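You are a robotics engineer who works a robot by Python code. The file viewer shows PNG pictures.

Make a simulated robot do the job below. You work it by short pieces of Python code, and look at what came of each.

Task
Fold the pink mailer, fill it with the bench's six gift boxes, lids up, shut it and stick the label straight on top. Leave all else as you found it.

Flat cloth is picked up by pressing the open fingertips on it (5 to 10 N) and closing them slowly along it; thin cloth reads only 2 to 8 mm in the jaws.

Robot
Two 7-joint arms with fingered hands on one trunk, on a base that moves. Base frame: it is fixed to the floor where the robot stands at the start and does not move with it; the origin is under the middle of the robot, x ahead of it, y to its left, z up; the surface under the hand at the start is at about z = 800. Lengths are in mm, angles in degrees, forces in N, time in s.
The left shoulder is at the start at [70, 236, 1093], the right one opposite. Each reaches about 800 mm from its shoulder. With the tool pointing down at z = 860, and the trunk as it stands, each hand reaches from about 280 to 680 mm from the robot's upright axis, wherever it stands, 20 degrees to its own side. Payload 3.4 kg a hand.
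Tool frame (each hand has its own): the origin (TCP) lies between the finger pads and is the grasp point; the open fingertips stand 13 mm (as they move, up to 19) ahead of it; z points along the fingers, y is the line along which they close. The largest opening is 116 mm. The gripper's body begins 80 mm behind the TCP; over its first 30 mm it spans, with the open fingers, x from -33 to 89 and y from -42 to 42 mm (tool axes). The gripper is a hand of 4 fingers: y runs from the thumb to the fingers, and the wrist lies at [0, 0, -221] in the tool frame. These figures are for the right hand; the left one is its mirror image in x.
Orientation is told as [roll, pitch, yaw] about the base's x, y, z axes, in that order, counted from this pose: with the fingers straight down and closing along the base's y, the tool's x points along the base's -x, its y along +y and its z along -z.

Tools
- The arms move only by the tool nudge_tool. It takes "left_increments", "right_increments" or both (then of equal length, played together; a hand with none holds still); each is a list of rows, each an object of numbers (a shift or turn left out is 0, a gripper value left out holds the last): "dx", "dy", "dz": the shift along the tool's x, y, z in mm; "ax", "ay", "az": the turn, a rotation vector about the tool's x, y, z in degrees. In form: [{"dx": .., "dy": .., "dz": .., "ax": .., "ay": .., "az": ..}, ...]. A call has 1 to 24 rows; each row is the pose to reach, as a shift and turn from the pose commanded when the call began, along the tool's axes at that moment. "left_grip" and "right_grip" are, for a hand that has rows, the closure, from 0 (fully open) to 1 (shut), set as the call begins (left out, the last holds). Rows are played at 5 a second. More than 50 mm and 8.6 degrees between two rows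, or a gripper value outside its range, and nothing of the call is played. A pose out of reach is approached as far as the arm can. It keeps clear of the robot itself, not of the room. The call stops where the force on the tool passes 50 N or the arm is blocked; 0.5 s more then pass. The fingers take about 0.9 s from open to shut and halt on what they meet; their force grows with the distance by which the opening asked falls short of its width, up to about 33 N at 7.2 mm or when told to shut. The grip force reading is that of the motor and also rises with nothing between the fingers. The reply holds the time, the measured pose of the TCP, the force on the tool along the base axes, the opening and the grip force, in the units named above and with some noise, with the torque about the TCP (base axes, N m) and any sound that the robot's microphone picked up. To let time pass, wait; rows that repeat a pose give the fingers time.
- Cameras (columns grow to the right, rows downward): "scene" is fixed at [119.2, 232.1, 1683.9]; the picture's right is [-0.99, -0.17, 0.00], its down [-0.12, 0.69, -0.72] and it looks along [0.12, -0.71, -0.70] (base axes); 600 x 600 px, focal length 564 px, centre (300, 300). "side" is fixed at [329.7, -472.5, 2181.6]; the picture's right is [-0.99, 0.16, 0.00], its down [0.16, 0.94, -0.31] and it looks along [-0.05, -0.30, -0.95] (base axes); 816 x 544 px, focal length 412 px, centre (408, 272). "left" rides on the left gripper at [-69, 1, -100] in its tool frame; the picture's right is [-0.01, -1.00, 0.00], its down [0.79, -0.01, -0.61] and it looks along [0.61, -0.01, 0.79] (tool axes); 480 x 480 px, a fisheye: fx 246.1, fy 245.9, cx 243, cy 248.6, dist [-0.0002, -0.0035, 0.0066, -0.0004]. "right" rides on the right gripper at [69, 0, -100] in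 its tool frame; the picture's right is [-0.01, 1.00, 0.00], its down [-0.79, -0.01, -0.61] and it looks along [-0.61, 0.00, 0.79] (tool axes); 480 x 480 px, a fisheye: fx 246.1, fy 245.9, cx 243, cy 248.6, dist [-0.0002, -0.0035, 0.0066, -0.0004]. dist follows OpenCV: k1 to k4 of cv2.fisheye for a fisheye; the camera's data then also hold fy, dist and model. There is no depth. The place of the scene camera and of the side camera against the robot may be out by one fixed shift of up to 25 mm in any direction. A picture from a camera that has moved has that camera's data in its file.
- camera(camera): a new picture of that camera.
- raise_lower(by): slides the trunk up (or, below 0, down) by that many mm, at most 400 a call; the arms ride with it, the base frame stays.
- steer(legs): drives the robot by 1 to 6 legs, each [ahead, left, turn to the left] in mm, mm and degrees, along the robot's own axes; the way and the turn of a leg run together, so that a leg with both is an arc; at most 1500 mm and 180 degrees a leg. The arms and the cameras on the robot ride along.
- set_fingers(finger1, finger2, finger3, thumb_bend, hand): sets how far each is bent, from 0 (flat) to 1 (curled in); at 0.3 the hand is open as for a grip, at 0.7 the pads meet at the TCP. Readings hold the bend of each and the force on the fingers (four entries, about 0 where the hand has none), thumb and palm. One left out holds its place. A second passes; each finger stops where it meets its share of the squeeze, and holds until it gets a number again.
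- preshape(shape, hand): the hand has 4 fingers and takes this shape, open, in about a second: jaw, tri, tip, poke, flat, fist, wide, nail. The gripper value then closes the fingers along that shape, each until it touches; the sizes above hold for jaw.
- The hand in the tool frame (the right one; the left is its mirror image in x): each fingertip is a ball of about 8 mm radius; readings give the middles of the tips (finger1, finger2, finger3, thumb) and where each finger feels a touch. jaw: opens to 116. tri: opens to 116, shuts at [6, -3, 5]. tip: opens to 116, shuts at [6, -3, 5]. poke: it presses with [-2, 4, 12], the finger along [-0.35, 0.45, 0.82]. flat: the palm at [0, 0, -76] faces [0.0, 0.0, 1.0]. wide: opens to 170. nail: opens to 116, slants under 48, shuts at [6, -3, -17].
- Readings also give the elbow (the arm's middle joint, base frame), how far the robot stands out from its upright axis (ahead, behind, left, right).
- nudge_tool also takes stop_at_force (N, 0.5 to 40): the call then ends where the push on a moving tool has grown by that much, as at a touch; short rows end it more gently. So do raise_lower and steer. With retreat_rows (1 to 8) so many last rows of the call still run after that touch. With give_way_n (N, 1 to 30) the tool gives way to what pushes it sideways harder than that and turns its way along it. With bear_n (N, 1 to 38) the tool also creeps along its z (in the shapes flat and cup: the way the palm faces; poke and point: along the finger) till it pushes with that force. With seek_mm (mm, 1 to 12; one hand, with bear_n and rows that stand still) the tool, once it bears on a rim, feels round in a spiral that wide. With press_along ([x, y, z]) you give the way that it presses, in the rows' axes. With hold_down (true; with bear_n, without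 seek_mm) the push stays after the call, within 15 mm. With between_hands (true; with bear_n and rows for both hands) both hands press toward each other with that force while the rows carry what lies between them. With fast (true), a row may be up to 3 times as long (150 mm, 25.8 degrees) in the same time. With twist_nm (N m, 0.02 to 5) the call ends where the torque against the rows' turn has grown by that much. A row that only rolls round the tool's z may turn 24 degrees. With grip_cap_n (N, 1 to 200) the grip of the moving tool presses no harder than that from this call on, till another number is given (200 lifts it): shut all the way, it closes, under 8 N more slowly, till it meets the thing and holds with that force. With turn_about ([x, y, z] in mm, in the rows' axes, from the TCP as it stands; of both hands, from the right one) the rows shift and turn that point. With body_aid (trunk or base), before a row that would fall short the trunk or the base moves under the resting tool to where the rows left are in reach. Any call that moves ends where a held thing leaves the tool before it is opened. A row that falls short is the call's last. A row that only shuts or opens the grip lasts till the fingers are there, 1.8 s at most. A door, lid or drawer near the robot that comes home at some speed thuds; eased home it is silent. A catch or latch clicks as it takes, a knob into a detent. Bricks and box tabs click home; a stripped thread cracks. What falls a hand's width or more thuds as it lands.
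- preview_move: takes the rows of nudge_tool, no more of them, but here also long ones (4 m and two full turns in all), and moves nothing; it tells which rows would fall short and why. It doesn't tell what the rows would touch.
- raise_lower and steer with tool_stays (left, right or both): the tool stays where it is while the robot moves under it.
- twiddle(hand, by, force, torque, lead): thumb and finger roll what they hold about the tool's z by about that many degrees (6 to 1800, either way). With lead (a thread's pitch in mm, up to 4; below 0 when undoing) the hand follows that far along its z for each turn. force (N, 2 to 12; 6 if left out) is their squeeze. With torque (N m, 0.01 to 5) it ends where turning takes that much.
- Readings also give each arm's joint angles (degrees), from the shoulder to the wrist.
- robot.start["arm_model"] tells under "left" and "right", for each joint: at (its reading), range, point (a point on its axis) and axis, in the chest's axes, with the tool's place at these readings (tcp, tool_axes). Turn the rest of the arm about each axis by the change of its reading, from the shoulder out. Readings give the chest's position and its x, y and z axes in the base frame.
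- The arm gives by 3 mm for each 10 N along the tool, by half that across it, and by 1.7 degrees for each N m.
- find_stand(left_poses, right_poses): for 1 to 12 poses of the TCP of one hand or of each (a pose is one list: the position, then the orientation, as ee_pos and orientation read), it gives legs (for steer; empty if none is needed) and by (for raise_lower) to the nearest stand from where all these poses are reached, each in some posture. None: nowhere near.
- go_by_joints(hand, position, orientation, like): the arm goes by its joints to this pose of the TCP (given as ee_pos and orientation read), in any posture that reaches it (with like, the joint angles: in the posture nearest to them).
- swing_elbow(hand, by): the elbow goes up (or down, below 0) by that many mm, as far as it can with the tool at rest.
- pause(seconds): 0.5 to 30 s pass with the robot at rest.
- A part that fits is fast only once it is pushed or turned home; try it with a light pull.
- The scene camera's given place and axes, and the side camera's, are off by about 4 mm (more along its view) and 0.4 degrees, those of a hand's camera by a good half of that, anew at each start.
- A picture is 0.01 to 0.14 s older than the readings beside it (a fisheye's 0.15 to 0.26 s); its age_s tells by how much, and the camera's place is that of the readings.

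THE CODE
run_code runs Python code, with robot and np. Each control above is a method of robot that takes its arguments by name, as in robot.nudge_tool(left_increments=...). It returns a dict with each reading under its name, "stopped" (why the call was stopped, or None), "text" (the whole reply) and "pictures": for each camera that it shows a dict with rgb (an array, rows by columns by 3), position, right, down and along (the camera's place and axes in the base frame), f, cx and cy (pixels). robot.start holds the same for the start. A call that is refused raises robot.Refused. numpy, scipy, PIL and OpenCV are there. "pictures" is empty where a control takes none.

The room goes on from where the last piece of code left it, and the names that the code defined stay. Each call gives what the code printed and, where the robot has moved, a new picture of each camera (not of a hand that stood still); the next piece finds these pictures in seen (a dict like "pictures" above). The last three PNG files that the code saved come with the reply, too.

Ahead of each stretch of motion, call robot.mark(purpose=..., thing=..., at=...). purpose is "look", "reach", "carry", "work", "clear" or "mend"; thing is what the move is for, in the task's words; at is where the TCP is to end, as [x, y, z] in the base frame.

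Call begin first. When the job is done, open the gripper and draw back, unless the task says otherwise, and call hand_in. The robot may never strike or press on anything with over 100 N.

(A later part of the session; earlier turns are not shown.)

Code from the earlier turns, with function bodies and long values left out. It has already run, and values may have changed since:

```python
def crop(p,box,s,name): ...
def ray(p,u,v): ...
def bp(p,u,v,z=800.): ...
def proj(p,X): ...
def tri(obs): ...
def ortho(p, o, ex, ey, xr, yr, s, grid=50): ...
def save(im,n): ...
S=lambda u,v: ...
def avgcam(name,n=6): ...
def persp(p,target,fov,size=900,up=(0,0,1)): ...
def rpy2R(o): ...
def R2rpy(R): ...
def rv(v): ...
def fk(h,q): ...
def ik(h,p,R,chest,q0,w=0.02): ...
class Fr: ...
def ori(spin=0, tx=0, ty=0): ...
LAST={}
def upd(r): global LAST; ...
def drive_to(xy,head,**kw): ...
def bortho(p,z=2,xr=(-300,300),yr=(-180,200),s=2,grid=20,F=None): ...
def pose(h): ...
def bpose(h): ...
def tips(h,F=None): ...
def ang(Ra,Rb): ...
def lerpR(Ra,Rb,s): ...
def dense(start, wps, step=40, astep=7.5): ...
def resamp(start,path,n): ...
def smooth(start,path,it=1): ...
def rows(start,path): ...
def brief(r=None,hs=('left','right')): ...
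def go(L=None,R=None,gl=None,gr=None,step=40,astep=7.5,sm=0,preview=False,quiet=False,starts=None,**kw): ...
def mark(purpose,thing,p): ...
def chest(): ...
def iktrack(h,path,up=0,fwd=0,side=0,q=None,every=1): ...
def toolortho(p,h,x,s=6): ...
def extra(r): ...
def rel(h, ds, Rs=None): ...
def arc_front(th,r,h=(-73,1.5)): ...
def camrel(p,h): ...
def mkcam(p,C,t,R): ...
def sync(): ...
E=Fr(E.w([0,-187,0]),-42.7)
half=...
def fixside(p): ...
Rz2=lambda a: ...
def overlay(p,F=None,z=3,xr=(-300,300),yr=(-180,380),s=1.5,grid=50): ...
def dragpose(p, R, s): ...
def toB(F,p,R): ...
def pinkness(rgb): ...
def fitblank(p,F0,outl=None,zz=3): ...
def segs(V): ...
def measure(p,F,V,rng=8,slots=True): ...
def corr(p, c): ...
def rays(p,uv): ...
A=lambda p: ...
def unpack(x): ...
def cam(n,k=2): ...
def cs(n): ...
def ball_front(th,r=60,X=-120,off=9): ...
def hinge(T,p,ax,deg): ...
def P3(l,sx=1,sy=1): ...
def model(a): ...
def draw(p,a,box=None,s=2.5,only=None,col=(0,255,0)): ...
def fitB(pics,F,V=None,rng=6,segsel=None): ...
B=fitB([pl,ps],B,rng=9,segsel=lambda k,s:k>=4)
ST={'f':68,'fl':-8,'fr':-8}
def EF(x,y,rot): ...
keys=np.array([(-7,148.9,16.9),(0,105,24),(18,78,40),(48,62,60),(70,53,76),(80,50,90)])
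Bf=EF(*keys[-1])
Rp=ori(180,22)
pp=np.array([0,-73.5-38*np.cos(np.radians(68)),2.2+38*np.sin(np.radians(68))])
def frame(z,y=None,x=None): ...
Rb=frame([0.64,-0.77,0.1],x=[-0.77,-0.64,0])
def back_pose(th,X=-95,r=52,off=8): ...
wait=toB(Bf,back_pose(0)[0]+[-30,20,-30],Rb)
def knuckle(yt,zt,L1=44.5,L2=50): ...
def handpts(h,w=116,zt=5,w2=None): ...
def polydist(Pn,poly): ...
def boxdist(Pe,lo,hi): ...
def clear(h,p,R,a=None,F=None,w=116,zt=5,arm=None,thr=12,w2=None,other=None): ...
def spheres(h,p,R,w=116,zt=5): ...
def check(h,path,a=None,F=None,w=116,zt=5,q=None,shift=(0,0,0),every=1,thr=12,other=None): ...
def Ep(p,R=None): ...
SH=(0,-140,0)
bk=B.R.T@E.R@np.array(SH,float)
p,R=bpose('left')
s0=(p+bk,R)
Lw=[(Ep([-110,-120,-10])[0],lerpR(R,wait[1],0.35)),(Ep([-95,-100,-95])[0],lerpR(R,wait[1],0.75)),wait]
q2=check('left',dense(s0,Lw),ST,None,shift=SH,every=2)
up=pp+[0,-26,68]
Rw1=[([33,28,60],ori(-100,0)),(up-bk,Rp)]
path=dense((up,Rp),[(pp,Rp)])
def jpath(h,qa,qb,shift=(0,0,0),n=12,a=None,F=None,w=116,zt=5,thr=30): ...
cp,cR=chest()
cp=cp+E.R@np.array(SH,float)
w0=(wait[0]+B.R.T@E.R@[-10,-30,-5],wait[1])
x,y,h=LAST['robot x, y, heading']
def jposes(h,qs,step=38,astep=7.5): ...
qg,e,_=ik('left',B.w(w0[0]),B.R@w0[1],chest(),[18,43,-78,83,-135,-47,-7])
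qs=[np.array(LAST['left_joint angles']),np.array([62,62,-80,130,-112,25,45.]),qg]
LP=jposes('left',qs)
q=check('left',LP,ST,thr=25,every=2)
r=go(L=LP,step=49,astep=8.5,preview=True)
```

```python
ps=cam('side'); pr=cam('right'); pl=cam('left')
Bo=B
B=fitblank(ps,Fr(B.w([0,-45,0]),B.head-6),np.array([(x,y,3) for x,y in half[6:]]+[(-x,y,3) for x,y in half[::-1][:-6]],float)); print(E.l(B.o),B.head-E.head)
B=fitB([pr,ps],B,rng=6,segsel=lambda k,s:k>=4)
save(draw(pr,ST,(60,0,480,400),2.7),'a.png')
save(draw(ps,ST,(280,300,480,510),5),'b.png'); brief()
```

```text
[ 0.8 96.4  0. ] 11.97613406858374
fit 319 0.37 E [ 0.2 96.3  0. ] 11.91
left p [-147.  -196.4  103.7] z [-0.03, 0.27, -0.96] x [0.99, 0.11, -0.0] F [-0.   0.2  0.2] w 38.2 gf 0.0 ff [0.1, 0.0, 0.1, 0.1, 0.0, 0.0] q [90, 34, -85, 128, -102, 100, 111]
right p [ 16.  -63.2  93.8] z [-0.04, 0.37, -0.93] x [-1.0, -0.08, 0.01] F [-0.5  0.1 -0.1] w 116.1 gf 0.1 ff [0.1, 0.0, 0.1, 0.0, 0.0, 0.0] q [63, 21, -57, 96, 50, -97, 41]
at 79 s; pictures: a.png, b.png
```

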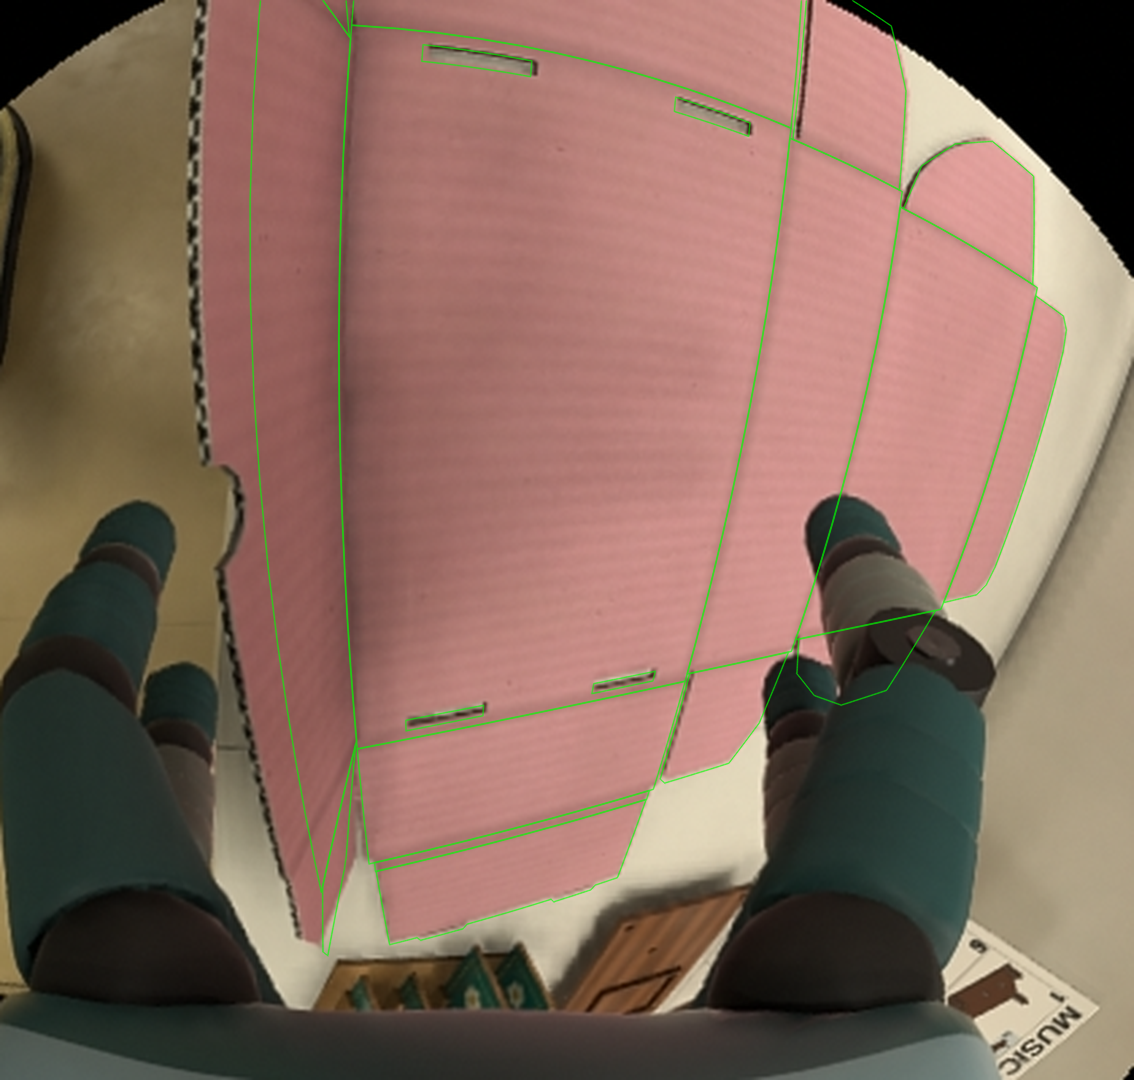

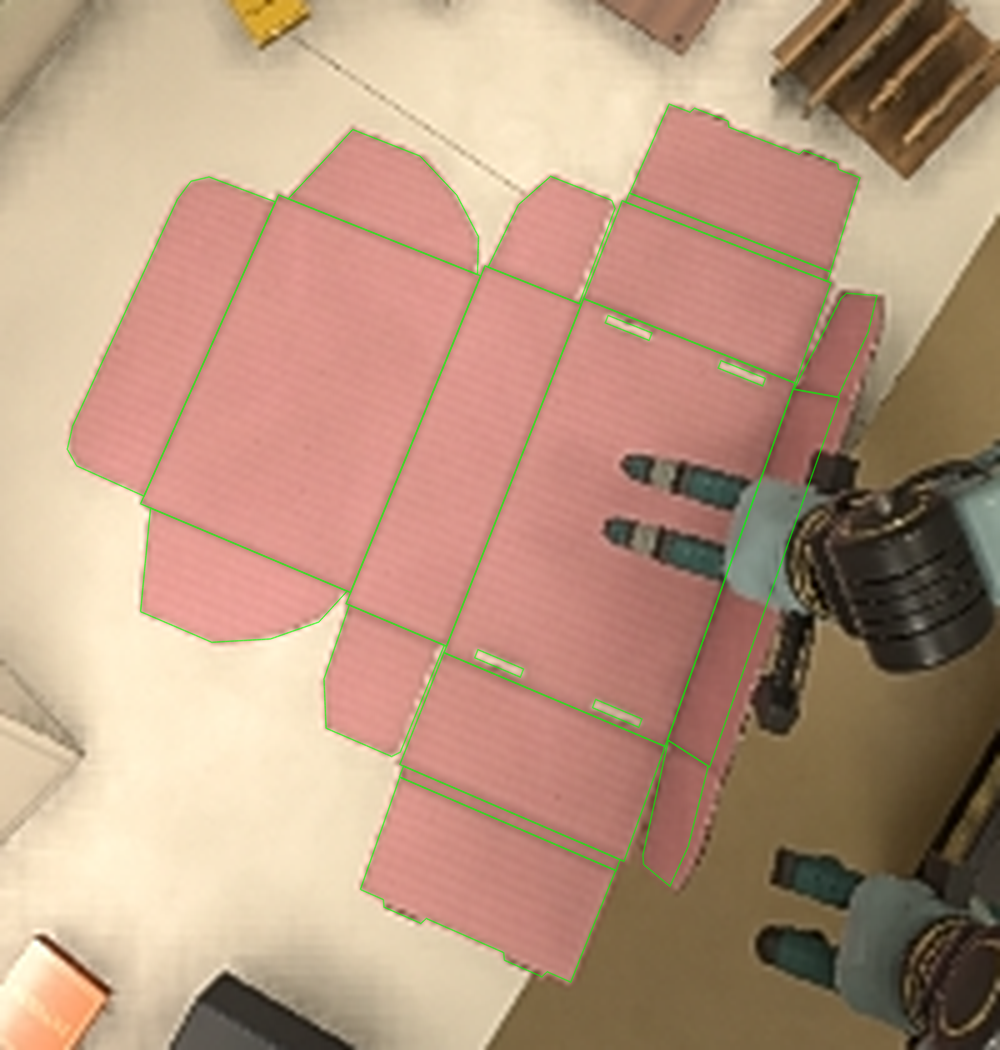

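```python
ST={'f':57,'fl':-8,'fr':-8}
def reB(Fold,pr_): return B.l(Fold.w(pr_[0])), B.R.T@Fold.R@pr_[1]
wait=toB(Bf,back_pose(0)[0]+[-30,20,-30],Rb)
w0=(wait[0]+B.R.T@E.R@[-10,-30,-8],wait[1])
qg,e,_=ik('left',B.w(w0[0]),B.R@w0[1],chest(),[18,43,-78,83,-135,-47,-7])
Rp=ori(180,30); pp=np.array([0,-73.5-36*np.cos(np.radians(58)),2.2+36*np.sin(np.radians(58))])
oth=spheres('right',pp,Rp,2)
best=None; rng_=np.random.default_rng(0); cp,cR=chest()
for i in range(60):
    via=np.array([40,65,-70,132,-115,15,40.])+rng_.normal(size=7)*[15,10,12,5,10,12,10]; via[3]=min(via[3],138)
    qs=[np.array(LAST['left_joint angles']),via,qg]; mn=99; L=0; pl_=None
    for qa,qb in zip(qs[:-1],qs[1:]):
        for s in np.linspace(0,1,6)[1:]:
            p,R,pts=fk('left',qa+(qb-qa)*s); p=cR@p+cp; R=cR@R
            c=clear('left',B.l(p),B.R.T@R,None,None,60,5,pts@cR.T+cp,60); mn=min([mn]+list(c.values()))
            e_=E.l(spheres('left',B.l(p),B.R.T@R,60)[0]); hi=e_[:,2]>-45
            if hi.any(): mn=min(mn,-e_[hi,1].max()-55)
            if pl_ is not None: L+=np.linalg.norm(p-pl_)
            pl_=p
    sc=min(mn,32)-L/40
    if best is None or sc>best[0]: best=(sc,mn,L,via)
print(best)
LP=jposes('left',[np.array(LAST['left_joint angles']),best[3],qg]); print(len(LP))
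q=check('left',LP,ST,thr=25,every=3,other=oth)
Rw=[(pp-Rp[:,2]*45,Rp),(pp,Rp)]
q=check('right',dense(bpose('right'),Rw,20),ST,w=50,thr=8)
r=go(L=LP,step=49,astep=8.5,preview=True)
```

```text
(np.float64(24.646674831884223), np.float64(35.51853286673284), np.float64(294.1330067246311), array([  33.1,   67.2,  -82.1,  131. , -116.6,   21.5,   42.1]))
20
0 [-140. -203.   85.] [86, 37, -85, 128, -103, 94, 106]  {}
1 [-131. -212.   62.] [82, 40, -86, 128, -104, 87, 100]  {'knuck-other': 20, 'fing-other': 22}
3 [-115. -232.   20.] [73, 46, -87, 129, -106, 70, 88]  {}
6 [-108. -260.  -26.] [61, 56, -91, 130, -111, 45, 68]  {}
9 [-118. -269.  -61.] [49, 64, -97, 128, -121, 17, 51]  {}
12 [-110. -222.  -82.] [29, 60, -82, 116, -139, 0, 44]  {}
15 [-107. -177.  -97.] [14, 51, -68, 101, -146, -16, 26]  {}
18 [-116. -162. -107.] [8, 42, -63, 88, -152, -35, 10]  {}
19 [-123. -164. -110.] [6, 39, -61, 82, -154, -43, 3]  {}
0 [ 11. -81.  86.] [60, 23, -58, 103, 47, -96, 46]  {'tip-f': 0}
1 [  5. -98.  79.] [57, 25, -59, 110, 43, -96, 51]  {'tip-f': 5}
2 [   0. -115.   72.] [54, 27, -61, 116, 38, -96, 56]  {}
3 [   0. -108.   59.] [54, 27, -61, 113, 37, -94, 55]  {}
4 [   0. -100.   46.] [53, 26, -62, 111, 36, -92, 54]  {}
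5 [  0. -93.  33.] [52, 26, -63, 109, 35, -89, 54]  {}
21 rows; every row is in reach
left fingertips at the last pose, as now bent (base frame): [[281.0, -285.0, 665.0], [243.0, -284.0, 665.0], [243.0, -279.0, 715.0], [281.0, -281.0, 714.0]]
at 79 s; pictures: scene, side
```

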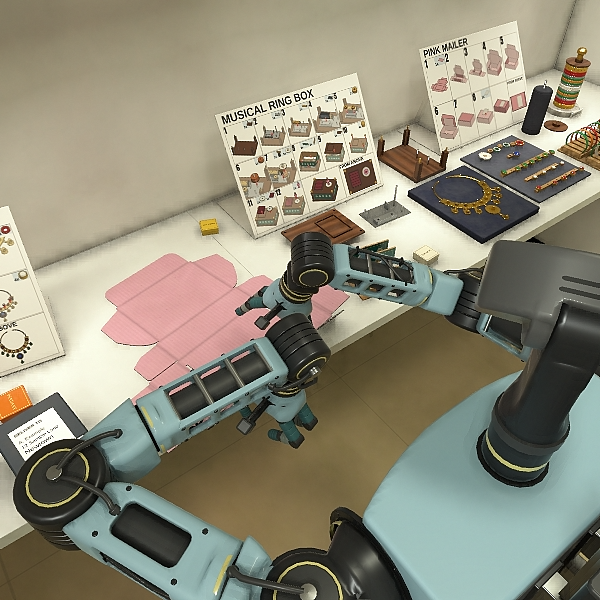

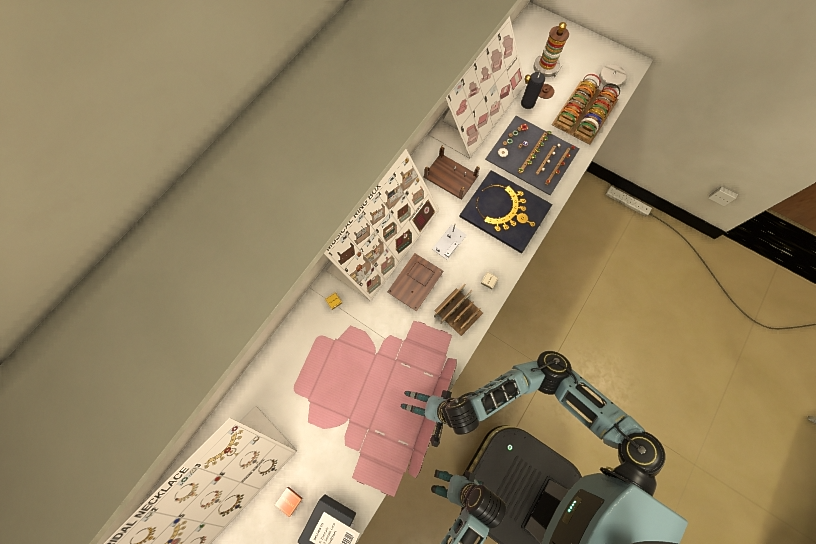

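```python
mark('reach','pink mailer front wall',pp)
RP=dense(bpose('right'),[(bpose('right')[0]+[-3,-8,0],None,4),(pp-Rp[:,2]*40,Rp,8),(pp,Rp,8)])
r=go(L=LP,R=RP,step=49,astep=8.5,gl=0)
r=upd(robot.nudge_tool(right_increments=[{}],right_grip=1.0,grip_cap_n=18)); extra(r); brief(r,['right']); print(r['right_fingertips'])
save(draw(cam('right'),ST,(60,0,480,400),2.5),'a.png')
```

```text
left p [-122.7 -163.  -107.7] z [0.88, 0.46, 0.1] x [0.46, -0.89, 0.0] F [-0.5 -0.1  1.1] w 115.6 gf 0.1 ff [0.0, 0.0, 0.0, 0.1, 0.0, 0.0] q [12, 42, -70, 83, -144, -45, -3]
right p [ -2.9 -91.6  30.8] z [0.0, 0.5, -0.87] x [-1.0, 0.0, -0.0] F [-0.4 -0.   0.1] w 116.1 gf 0.1 ff [0.0, 0.0, 0.0, 0.0, 0.0, 0.0] q [52, 25, -63, 108, 34, -90, 54]
  >> right_touch: [[18.6, 5.0, 4.7], [-19.3, 5.4, 4.4], [-19.5, 2.6, 4.9], [19.3, 2.2, 5.6]]
right p [ -2.4 -91.4  30.3] z [0.0, 0.5, -0.87] x [-1.0, 0.0, -0.0] F [ 0.1 -0.1 -0.1] w 0.0 gf 18.1 ff [4.3, 4.3, 3.9, 0.1, 5.0, 0.0] q [52, 25, -63, 108, 34, -90, 54]
[[18.6, 10.3, 5.2], [-18.6, 11.1, 5.2], [-19.0, -3.9, 4.6], [19.1, -4.5, 4.2]]
at 89 s; pictures: scene, right, left, side, a.png
```

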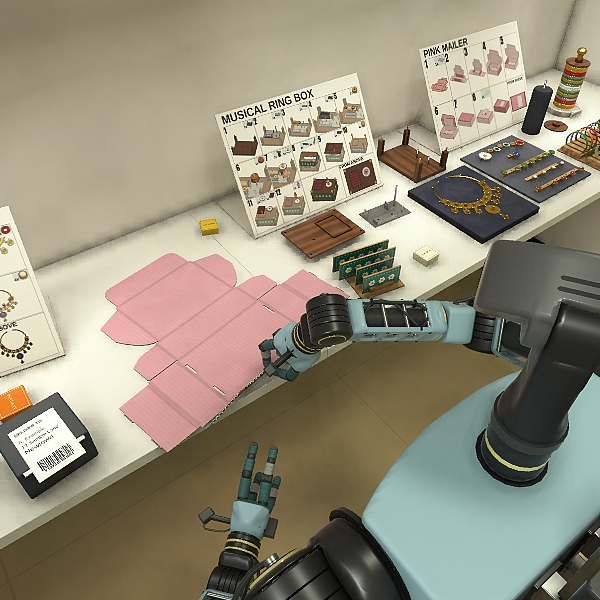

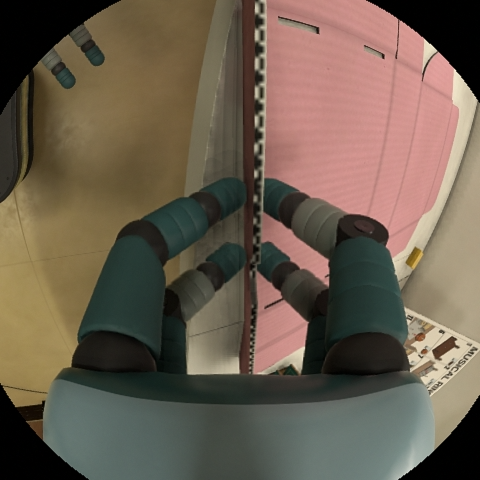

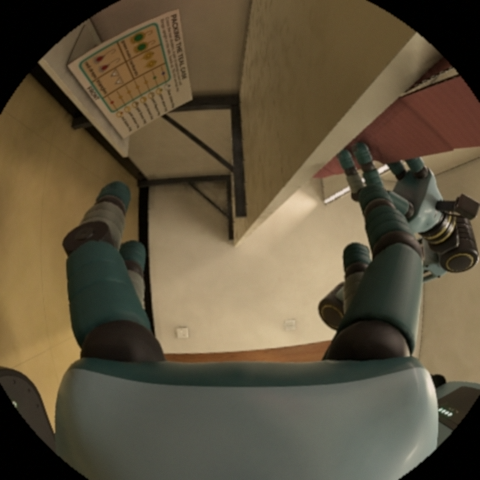

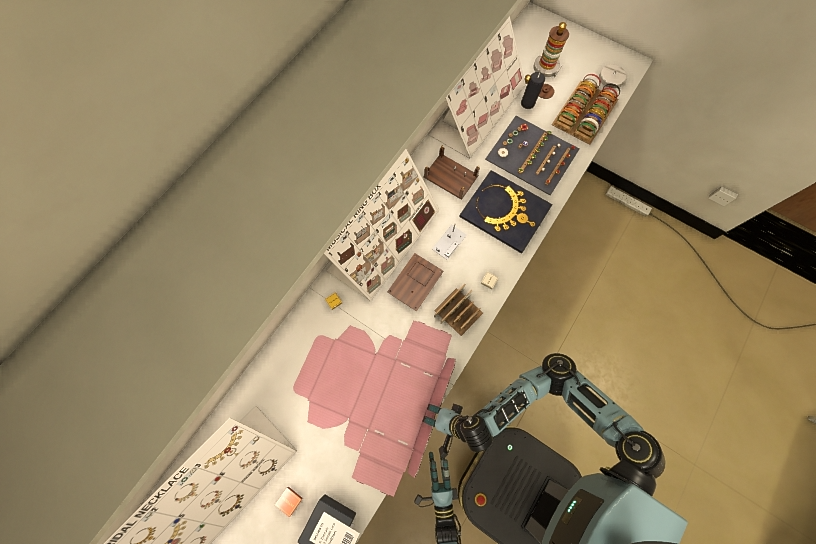

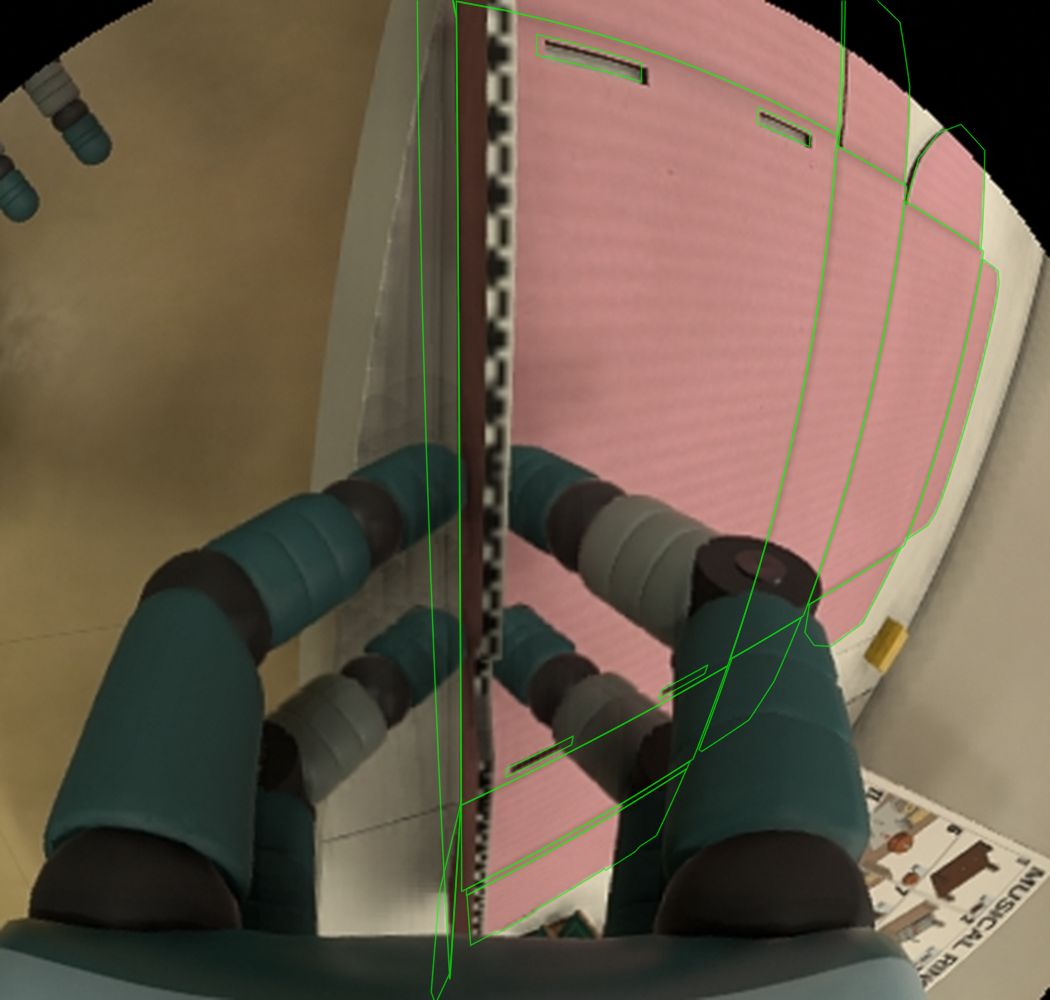

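```python
from scipy.interpolate import PchipInterpolator
def carry_path(h,keys,n,dz=0):
    p,R=bpose(h); keys=np.array(keys,float)
    d=np.r_[0,np.cumsum(np.hypot(np.linalg.norm(np.diff(keys[:,:2],axis=0),axis=1),3*np.diff(keys[:,2])))]
    f=PchipInterpolator(d,keys); s=np.linspace(0,1,n+1)[1:]; s=0.5*s+0.5*(1-np.cos(np.pi*s))/2
    return [toB(EF(*f(t*d[-1])),p+[0,0,dz*min(1,(i+1)/2,(n-1-i)/2)],R) for i,t in enumerate(s)]
e=E.l(B.o); keys=[(e[0],e[1],B.head-E.head),(3,85,24),(18,72,40),(48,60,60),(70,53,76),(80,50,90)]
path=carry_path('right',keys,18,2)
q=check('right',path,None,w=2,every=6,thr=8,other=spheres('left',*bpose('left')))
mark('carry','pink mailer',path[-1][0])
r=go(R=path,step=49,astep=8.5)
ps=cam('side'); pr=cam('right')
B=fitB([pr,ps],Bf,rng=9,segsel=lambda k,s:k>=4)
ST['f']=62
save(draw(ps,ST,(300,300,500,510),5),'b.png'); save(draw(cam('left'),ST,None,2),'a.png'); brief()
```

```text
0 [  1. -94.  31.] [52, 27, -63, 109, 36, -88, 51]  {}
6 [  54. -109.   32.] [50, 44, -57, 113, 56, -73, 17]  {}
12 [ 132. -103.   32.] [52, 49, -52, 94, 85, -75, -39]  {}
17 [157. -83.  30.] [59, 40, -52, 73, 91, -85, -67]  {}
  >> right_touch: [[18.3, 5.9, 4.5], [-17.3, 5.4, 4.3], [-19.0, 2.0, 4.2], [19.4, 2.8, 3.5]]
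right p [158.1 -83.8  30.8] z [-0.5, 0.1, -0.86] x [-0.2, -0.98, -0.0] F [ 1.2 -0.6 -0.5] w 0.0 gf 17.9 ff [18.0, 16.7, 17.8, 0.1, 17.1, 0.1] q [59, 41, -53, 73, 92, -85, -68]
fit 230 0.35 E [78.8 49.5  0. ] 89.0
left p [-140.9  162.2 -107.7] z [0.65, -0.76, 0.1] x [-0.76, -0.65, 0.0] F [ 0.1 -0.   0.5] w 115.6 gf 0.1 ff [0.1, 0.1, 0.0, 0.0, 0.0, 0.0] q [12, 42, -70, 82, -144, -45, -3]
right p [ -1.  -93.4  30.8] z [-0.01, 0.51, -0.86] x [-1.0, -0.02, -0.0] F [-0.3 -1.3 -0.5] w 0.0 gf 17.9 ff [18.0, 16.7, 17.8, 0.1, 17.1, 0.1] q [59, 41, -53, 73, 92, -85, -68]
at 94 s; pictures: scene, right, side, b.png, a.png
```

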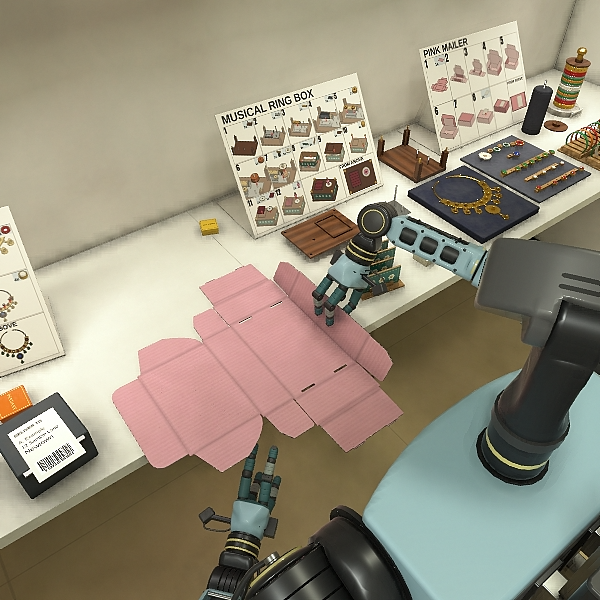

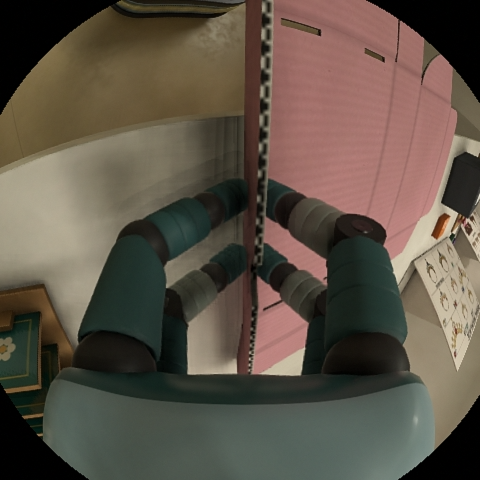

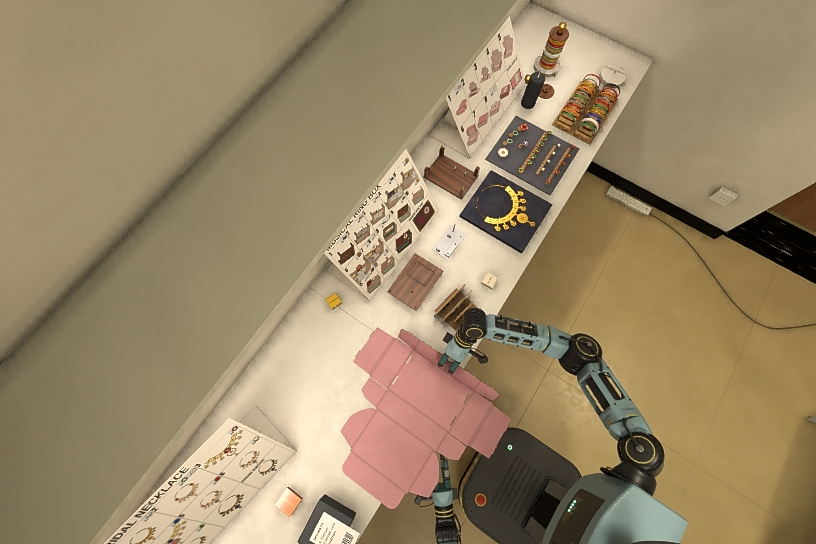

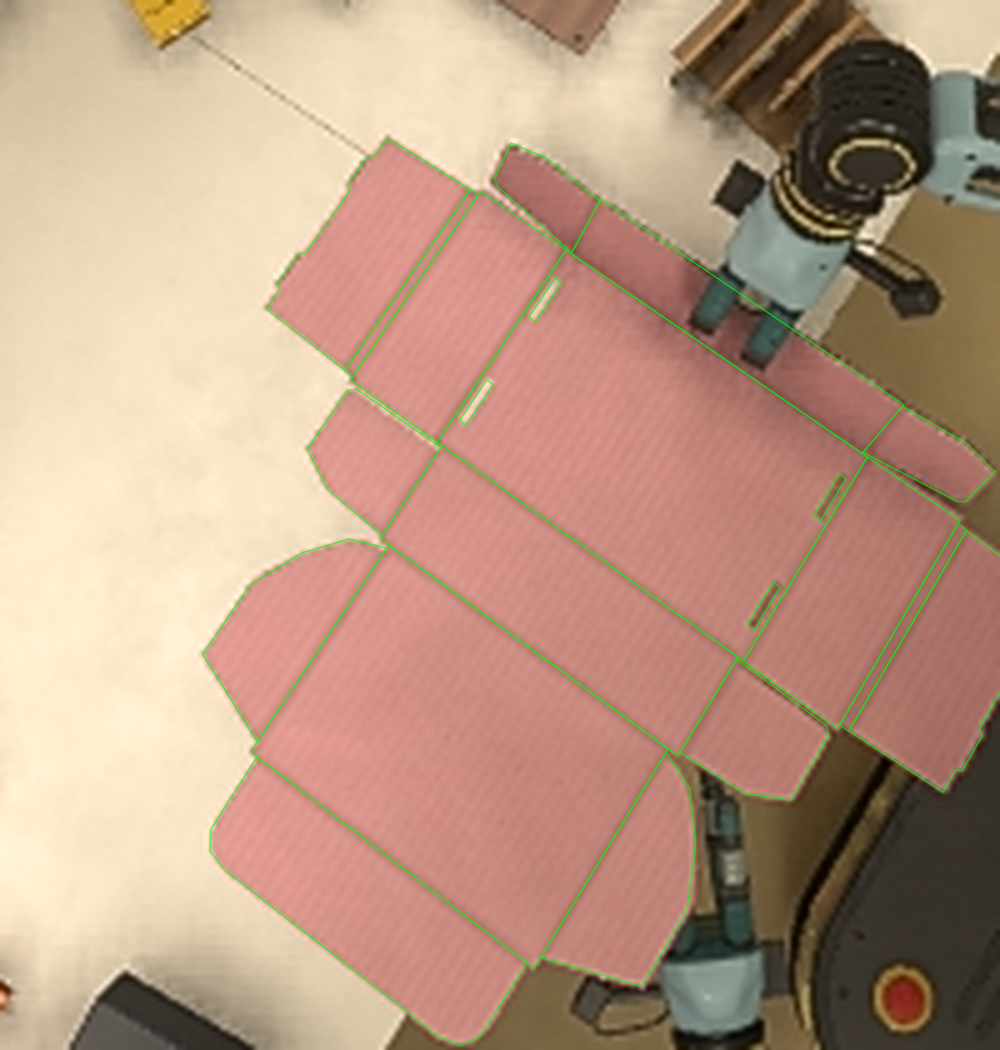

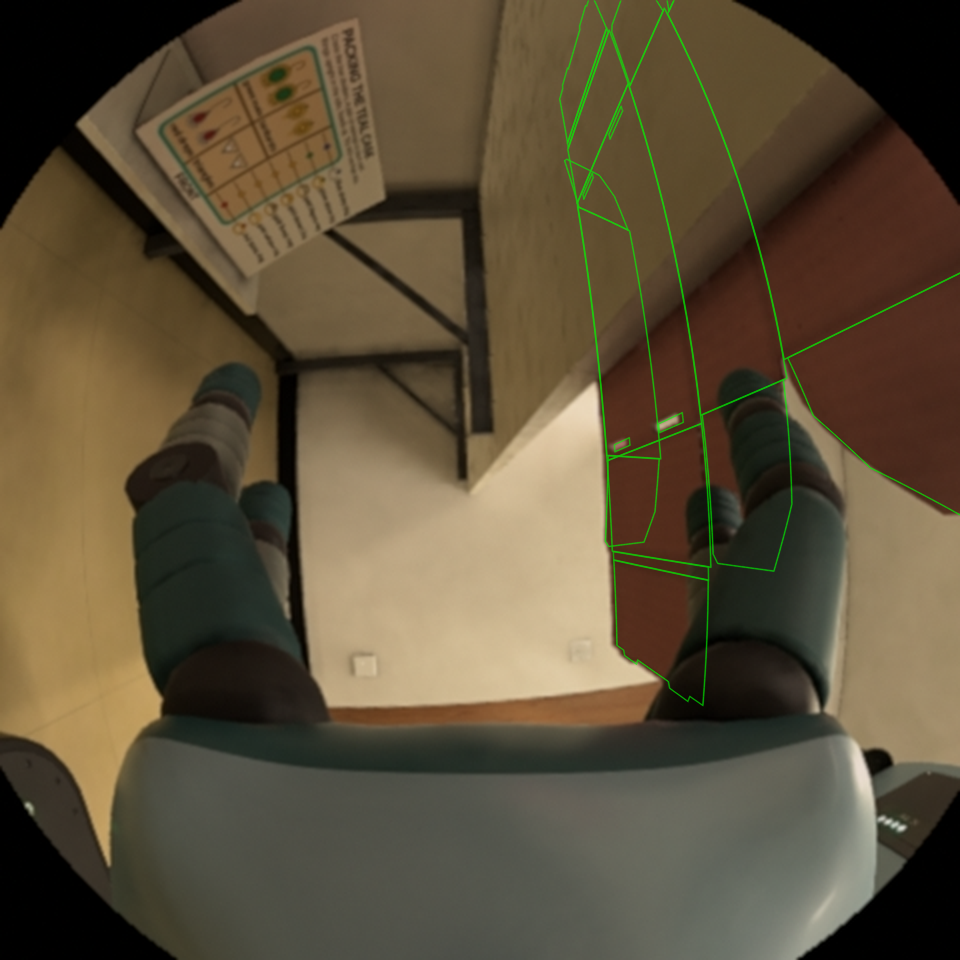

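```python
p,R=bpose('right')
Rh=ori(-90)
NEAR=np.array([19.,0,5])
def hold_pose(t,X=24,Y=-32):
    R=ori(-90,t); return np.array([X,Y-0.1*t,10.2])-R@NEAR,R
Rw1=[(p-R[:,2]*50,R)]
Rw2=[([5,-75,112],ori(215,15)),([22,-22,95],ori(262,0)),(hold_pose(0)[0]+[0,0,10],Rh)]
path=dense((p,R),Rw1); q=check('right',path,ST,w=35,thr=6)
path=dense(path[-1],Rw2); q=check('right',path,ST,q=q,w=[min(116,35+27*i) for i in range(len(path))],thr=12,every=4)
q=check('right',[hold_pose(t) for t in (0,0,25,45,45,45)],[dict(ST,b=t) for t in (0,75,75,75,125,138)],q=q,thr=8)
oth=spheres('right',*hold_pose(45))
print('left'); q=check('left',[back_pose(t,r=rr) for t,rr in ((0,58),(35,57),(75,55),(110,53),(138,52))],[dict(ST,b=t) for t in (0,35,75,110,138)],thr=5,other=oth)
```

```text
0 [  -1. -106.   52.] [61, 42, -52, 73, 93, -88, -68]  {}
1 [  -1. -119.   74.] [63, 43, -51, 73, 94, -90, -68]  {}
0 [   1. -110.   82.] [65, 42, -53, 73, 92, -92, -72]  {}
4 [  5. -75. 112.] [74, 35, -59, 75, 84, -98, -88]  {}
8 [ 15. -45. 102.] [79, 25, -66, 67, 79, -101, -113]  {}
12 [ 23. -18.  60.] [79, 18, -72, 62, 74, -97, -135]  {}
13 [ 24. -13.  25.] [76, 17, -74, 60, 72, -93, -139]  {'tip-bench': 11, 'tip-base': 9}
0 [ 24. -13.  15.] [75, 16, -74, 59, 72, -92, -140]  {'tip-bench': 1, 'tip-base': -1}
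1 [ 24. -13.  15.] [75, 16, -74, 59, 72, -92, -140]  {'tip-bench': 1, 'tip-base': -1}
2 [ 24. -19.  23.] [66, 28, -62, 65, 86, -82, -150]  {'tip-bench': 1, 'tip-base': -1}
3 [ 24. -27.  27.] [58, 31, -51, 61, 99, -79, -164]  {'tip-bench': 1, 'fing-base': 7, 'tip-base': -1, 'knuck-f': 0, 'body-f': 2}
4 [ 24. -27.  27.] [58, 31, -51, 61, 99, -79, -164]  {'tip-bench': 1, 'fing-base': 7, 'tip-base': -1, 'knuck-f': 0, 'body-f': 2}
5 [ 24. -27.  27.] [58, 31, -51, 61, 99, -79, -164]  {'tip-bench': 1, 'fing-base': 7, 'tip-base': -1, 'knuck-f': 0, 'body-f': 2, 'wrist-lid': 3, 'wrist-tuck': -2, 'forearm-tuck': 4}
left
0 [-79. 142. -72.] [21, 39, -70, 81, -144, -38, 2]  {'tip-bench': 5, 'fing-b': 2, 'tip-b': -1, 'fing-lid': 2, 'tip-lid': -1, 'fing-dl': 3}
1 [-79. 136. -38.] [20, 42, -67, 90, -141, -32, 0]  {'tip-b': -1}
2 [-79. 106. -13.] [19, 39, -64, 95, -139, -25, -5]  {'tip-b': -1}
3 [-79.  74. -12.] [18, 34, -62, 94, -139, -21, -9]  {'tip-b': -1}
4 [-79.  51. -24.] [18, 29, -63, 90, -140, -22, -10]  {'fing-b': 2, 'tip-b': -1}
at 94 s; pictures: none, as the robot has not moved
```

```python
def hold_pose(t,X=24,Y=-24):
    R=ori(-90,t); return np.array([X,Y-0.12*t,10.2])-R@NEAR,R
mark('reach','pink mailer',hold_pose(0)[0])
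r=upd(robot.nudge_tool(right_increments=[{}],right_grip=0.72))
r=go(R=[(p-R[:,2]*50,R),([3,-100,100],ori(195,22))],quiet=True,sm=1)
bp0=back_pose(0,r=58)
r=go(R=[([15,-50,108],ori(235,8)),([24,-10,85],ori(266,0)),(hold_pose(0)[0]+[0,0,8],Rh,30)],L=[(bp0[0]+[-15,8,-25],Rb,8),(bp0[0]+[0,0,-8],Rb,8)],gr=0,sm=1)
r=upd(robot.nudge_tool(right_increments=[{'dz':7},{'dz':11},{'dz':13},{'dz':13},{'dz':13}],bear_n=24,hold_down=True)); extra(r); brief(r,['right'])
B=fitB([cam('side'),cam('right')],B,rng=5,segsel=lambda k,s:k>=4); print(tips('left'))
```

```text
left p [-79.3 144.3 -82. ] z [0.64, -0.76, 0.1] x [-0.77, -0.64, 0.0] F [-0.1  0.4  0.2] w 115.6 gf 0.0 ff [0.0, 0.1, 0.0, 0.0, 0.0, 0.1] q [21, 38, -71, 80, -144, -39, 2]
right p [24.9 -5.7 23. ] z [0.0, 0.0, -1.0] x [0.01, -1.0, -0.0] F [-0.3 -0.6  0.2] w 115.2 gf 0.1 ff [0.0, 0.1, 0.0, 0.0, 0.0, 0.1] q [75, 15, -73, 59, 71, -93, -139]
  >> right_touch: [[19.0, 66.9, 10.3], [-18.9, 66.7, 9.8], [-18.5, -67.3, 10.1], [18.7, -66.9, 8.9]]
right p [24.8 -5.7 13.4] z [0.01, 0.0, -1.0] x [0.0, -1.0, -0.0] F [ 1.5 -1.4 26.5] w 116.1 gf 0.0 ff [8.6, 6.8, 3.5, 0.0, 7.9, 0.0] q [74, 14, -73, 57, 70, -92, -140]
fit 228 0.31 E [78.2 49.1  0. ] 89.16
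[[ -59.2  147.4 -147.1]
 [ -88.6  122.4 -146.9]
 [ -97.   132.9  -15.7]
 [ -67.9  157.7  -16. ]]
at 101 s; pictures: scene, right, left, side
```

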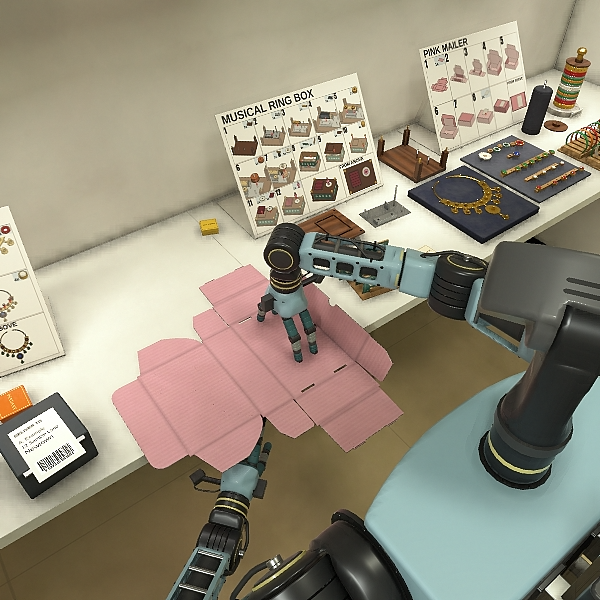

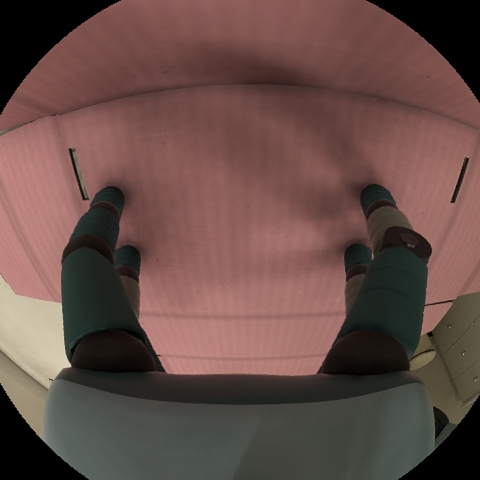

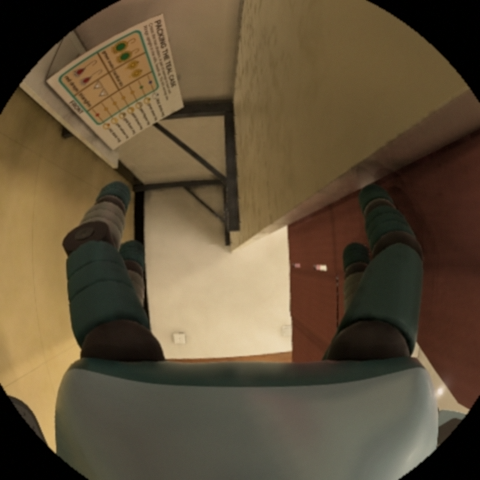

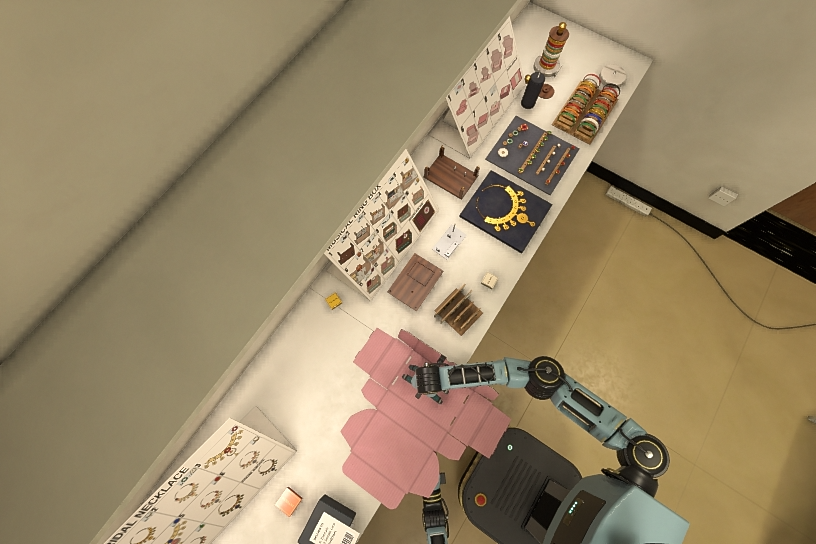

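```python
def rb(t): return float(np.interp(t,[0,35,80,110,140],[59,57,55,53,52]))
path=[back_pose(t,r=rb(t)) for t in (0,8,18,29,41,54,67,80)]
mark('work','pink mailer back wall',path[-1][0])
r=go(L=path,stop_at_force=16); brief(r,['right']); print(tips('left'))
ST['b']=80
save(draw(cam('scene'),ST,(150,170,430,470),3.5),'b.png'); save(draw(cam('right'),ST,None,2),'a.png')
```

```text
>> left_touch: [-, -, [23.6, -74.8, 8.2], -]
  >> right_touch: [[18.6, 65.4, 9.7], [-19.2, 66.5, 10.3], [-18.8, -66.1, 9.1], [18.1, -67.0, 10.4]]
left p [-79.1 102.1  -9.1] z [0.63, -0.77, 0.11] x [-0.77, -0.64, 0.0] F [-2.3  3.7  1.1] w 115.7 gf 0.0 ff [0.0, 0.0, 7.6, 0.1, 0.0, 0.0] q [19, 39, -64, 96, -138, -25, -6]
right p [24.7 -6.4 13.6] z [0.0, -0.0, -1.0] x [-0.0, -1.0, 0.0] F [ 1.3 -1.9 24.5] w 115.8 gf 0.1 ff [7.3, 6.7, 3.5, 0.1, 6.4, 0.0] q [74, 14, -73, 57, 70, -92, -140]
[[-56.5 105.4 -74.2]
 [-86.1  80.6 -74.1]
 [-96.6  93.8  60.4]
 [-66.  116.5  56.8]]
at 106 s; pictures: scene, left, side, b.png, a.png
```

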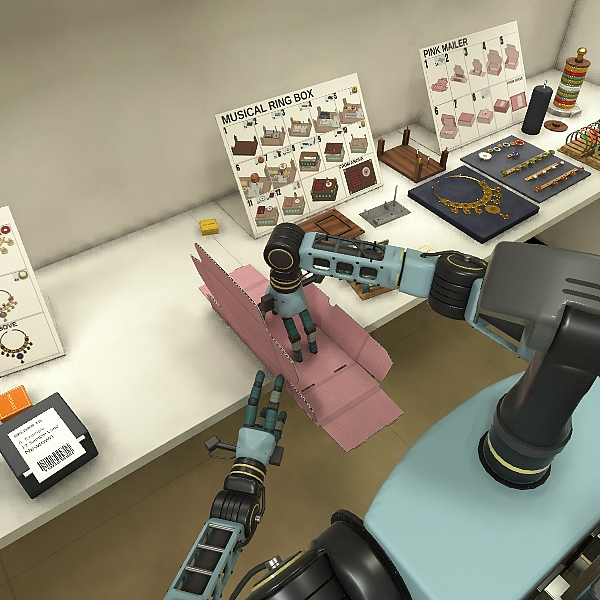

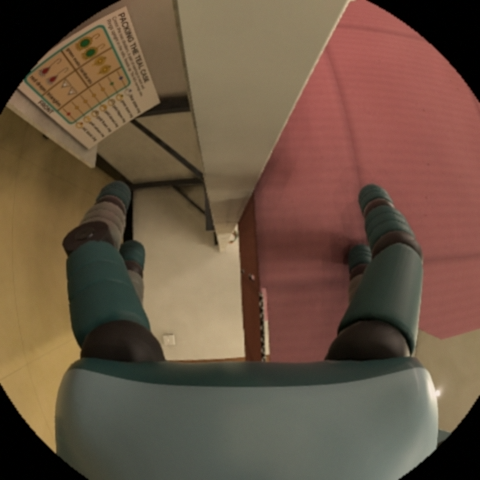

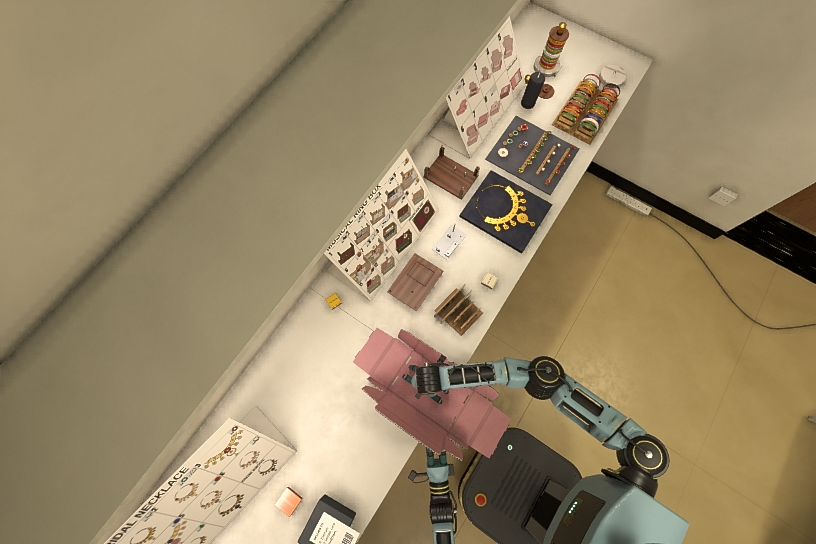

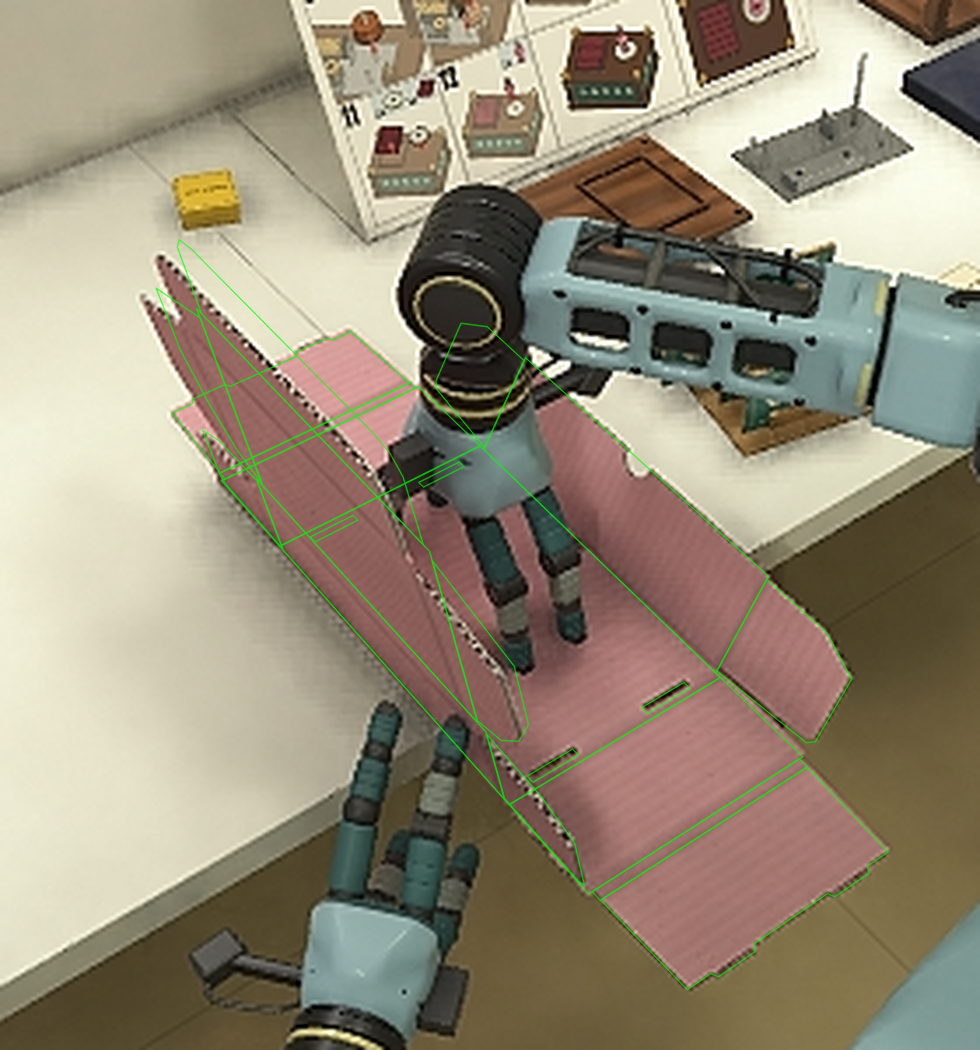

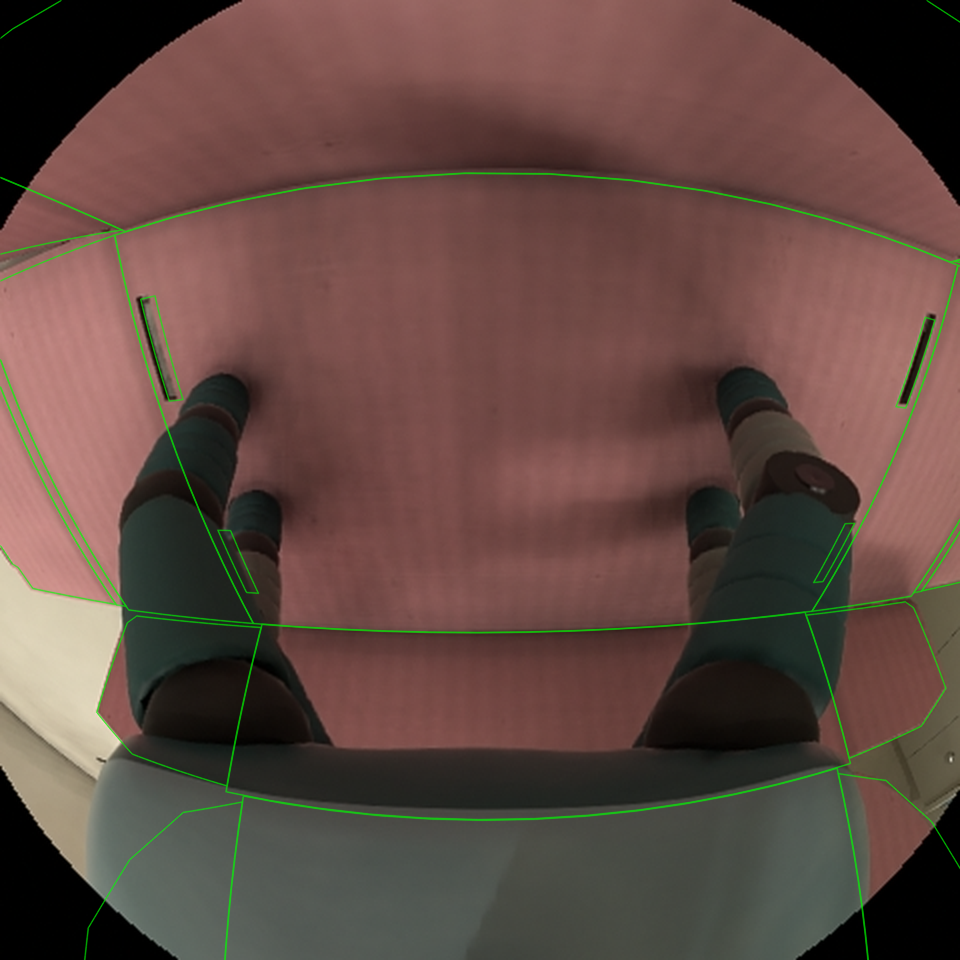

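```python
_hp=handpts
def handpts(h,w=116,zt=5,w2=None):
    n,p,r=_hp(h,w,zt,w2); c=1 if h=='right' else -1
    return n+['plug']*2,np.vstack([p,[[-c*42,0,-118],[-c*42,0,-134]]]),np.r_[r,13,13]
S0=hold_pose(0); path=[hold_pose(t) for t in (5,12,20,28,36,41,44)]
mark('work','pink mailer',path[-1][0])
r=upd(robot.nudge_tool(right_increments=rows(S0,path)+rows(S0,path[-1:]),bear_n=18,hold_down=True,press_along=list(S0[1].T@[0,0,-1.]))); extra(r); brief(); print(tips('right'))
```

```text
>> left_touch: [-, -, [23.3, -73.5, 9.1], -]
  >> right_touch: [[22.4, 74.2, 9.7], -, -, [22.0, -72.9, 9.6]]
left p [-80.3 102.5  -6.6] z [0.63, -0.77, 0.11] x [-0.77, -0.64, 0.0] F [-3.3  5.1  3. ] w 116.0 gf 0.0 ff [0.0, 0.0, 9.2, 0.1, 0.1, 0.0] q [19, 39, -64, 96, -138, -25, -6]
right p [ 24.8 -19.3  25.8] z [0.0, 0.69, -0.73] x [-0.01, -0.73, -0.69] F [ 3.3 -1.3 33.9] w 116.0 gf 0.1 ff [21.1, 0.1, 0.1, 0.1, 12.2, 0.0] q [58, 29, -50, 60, 96, -80, -162]
[[-42.4 -28.8   9.1]
 [-41.2  -1.9  35.4]
 [ 90.6  -2.6  35.4]
 [ 90.5 -28.5  10.1]]
at 108 s; pictures: scene, right, side
```

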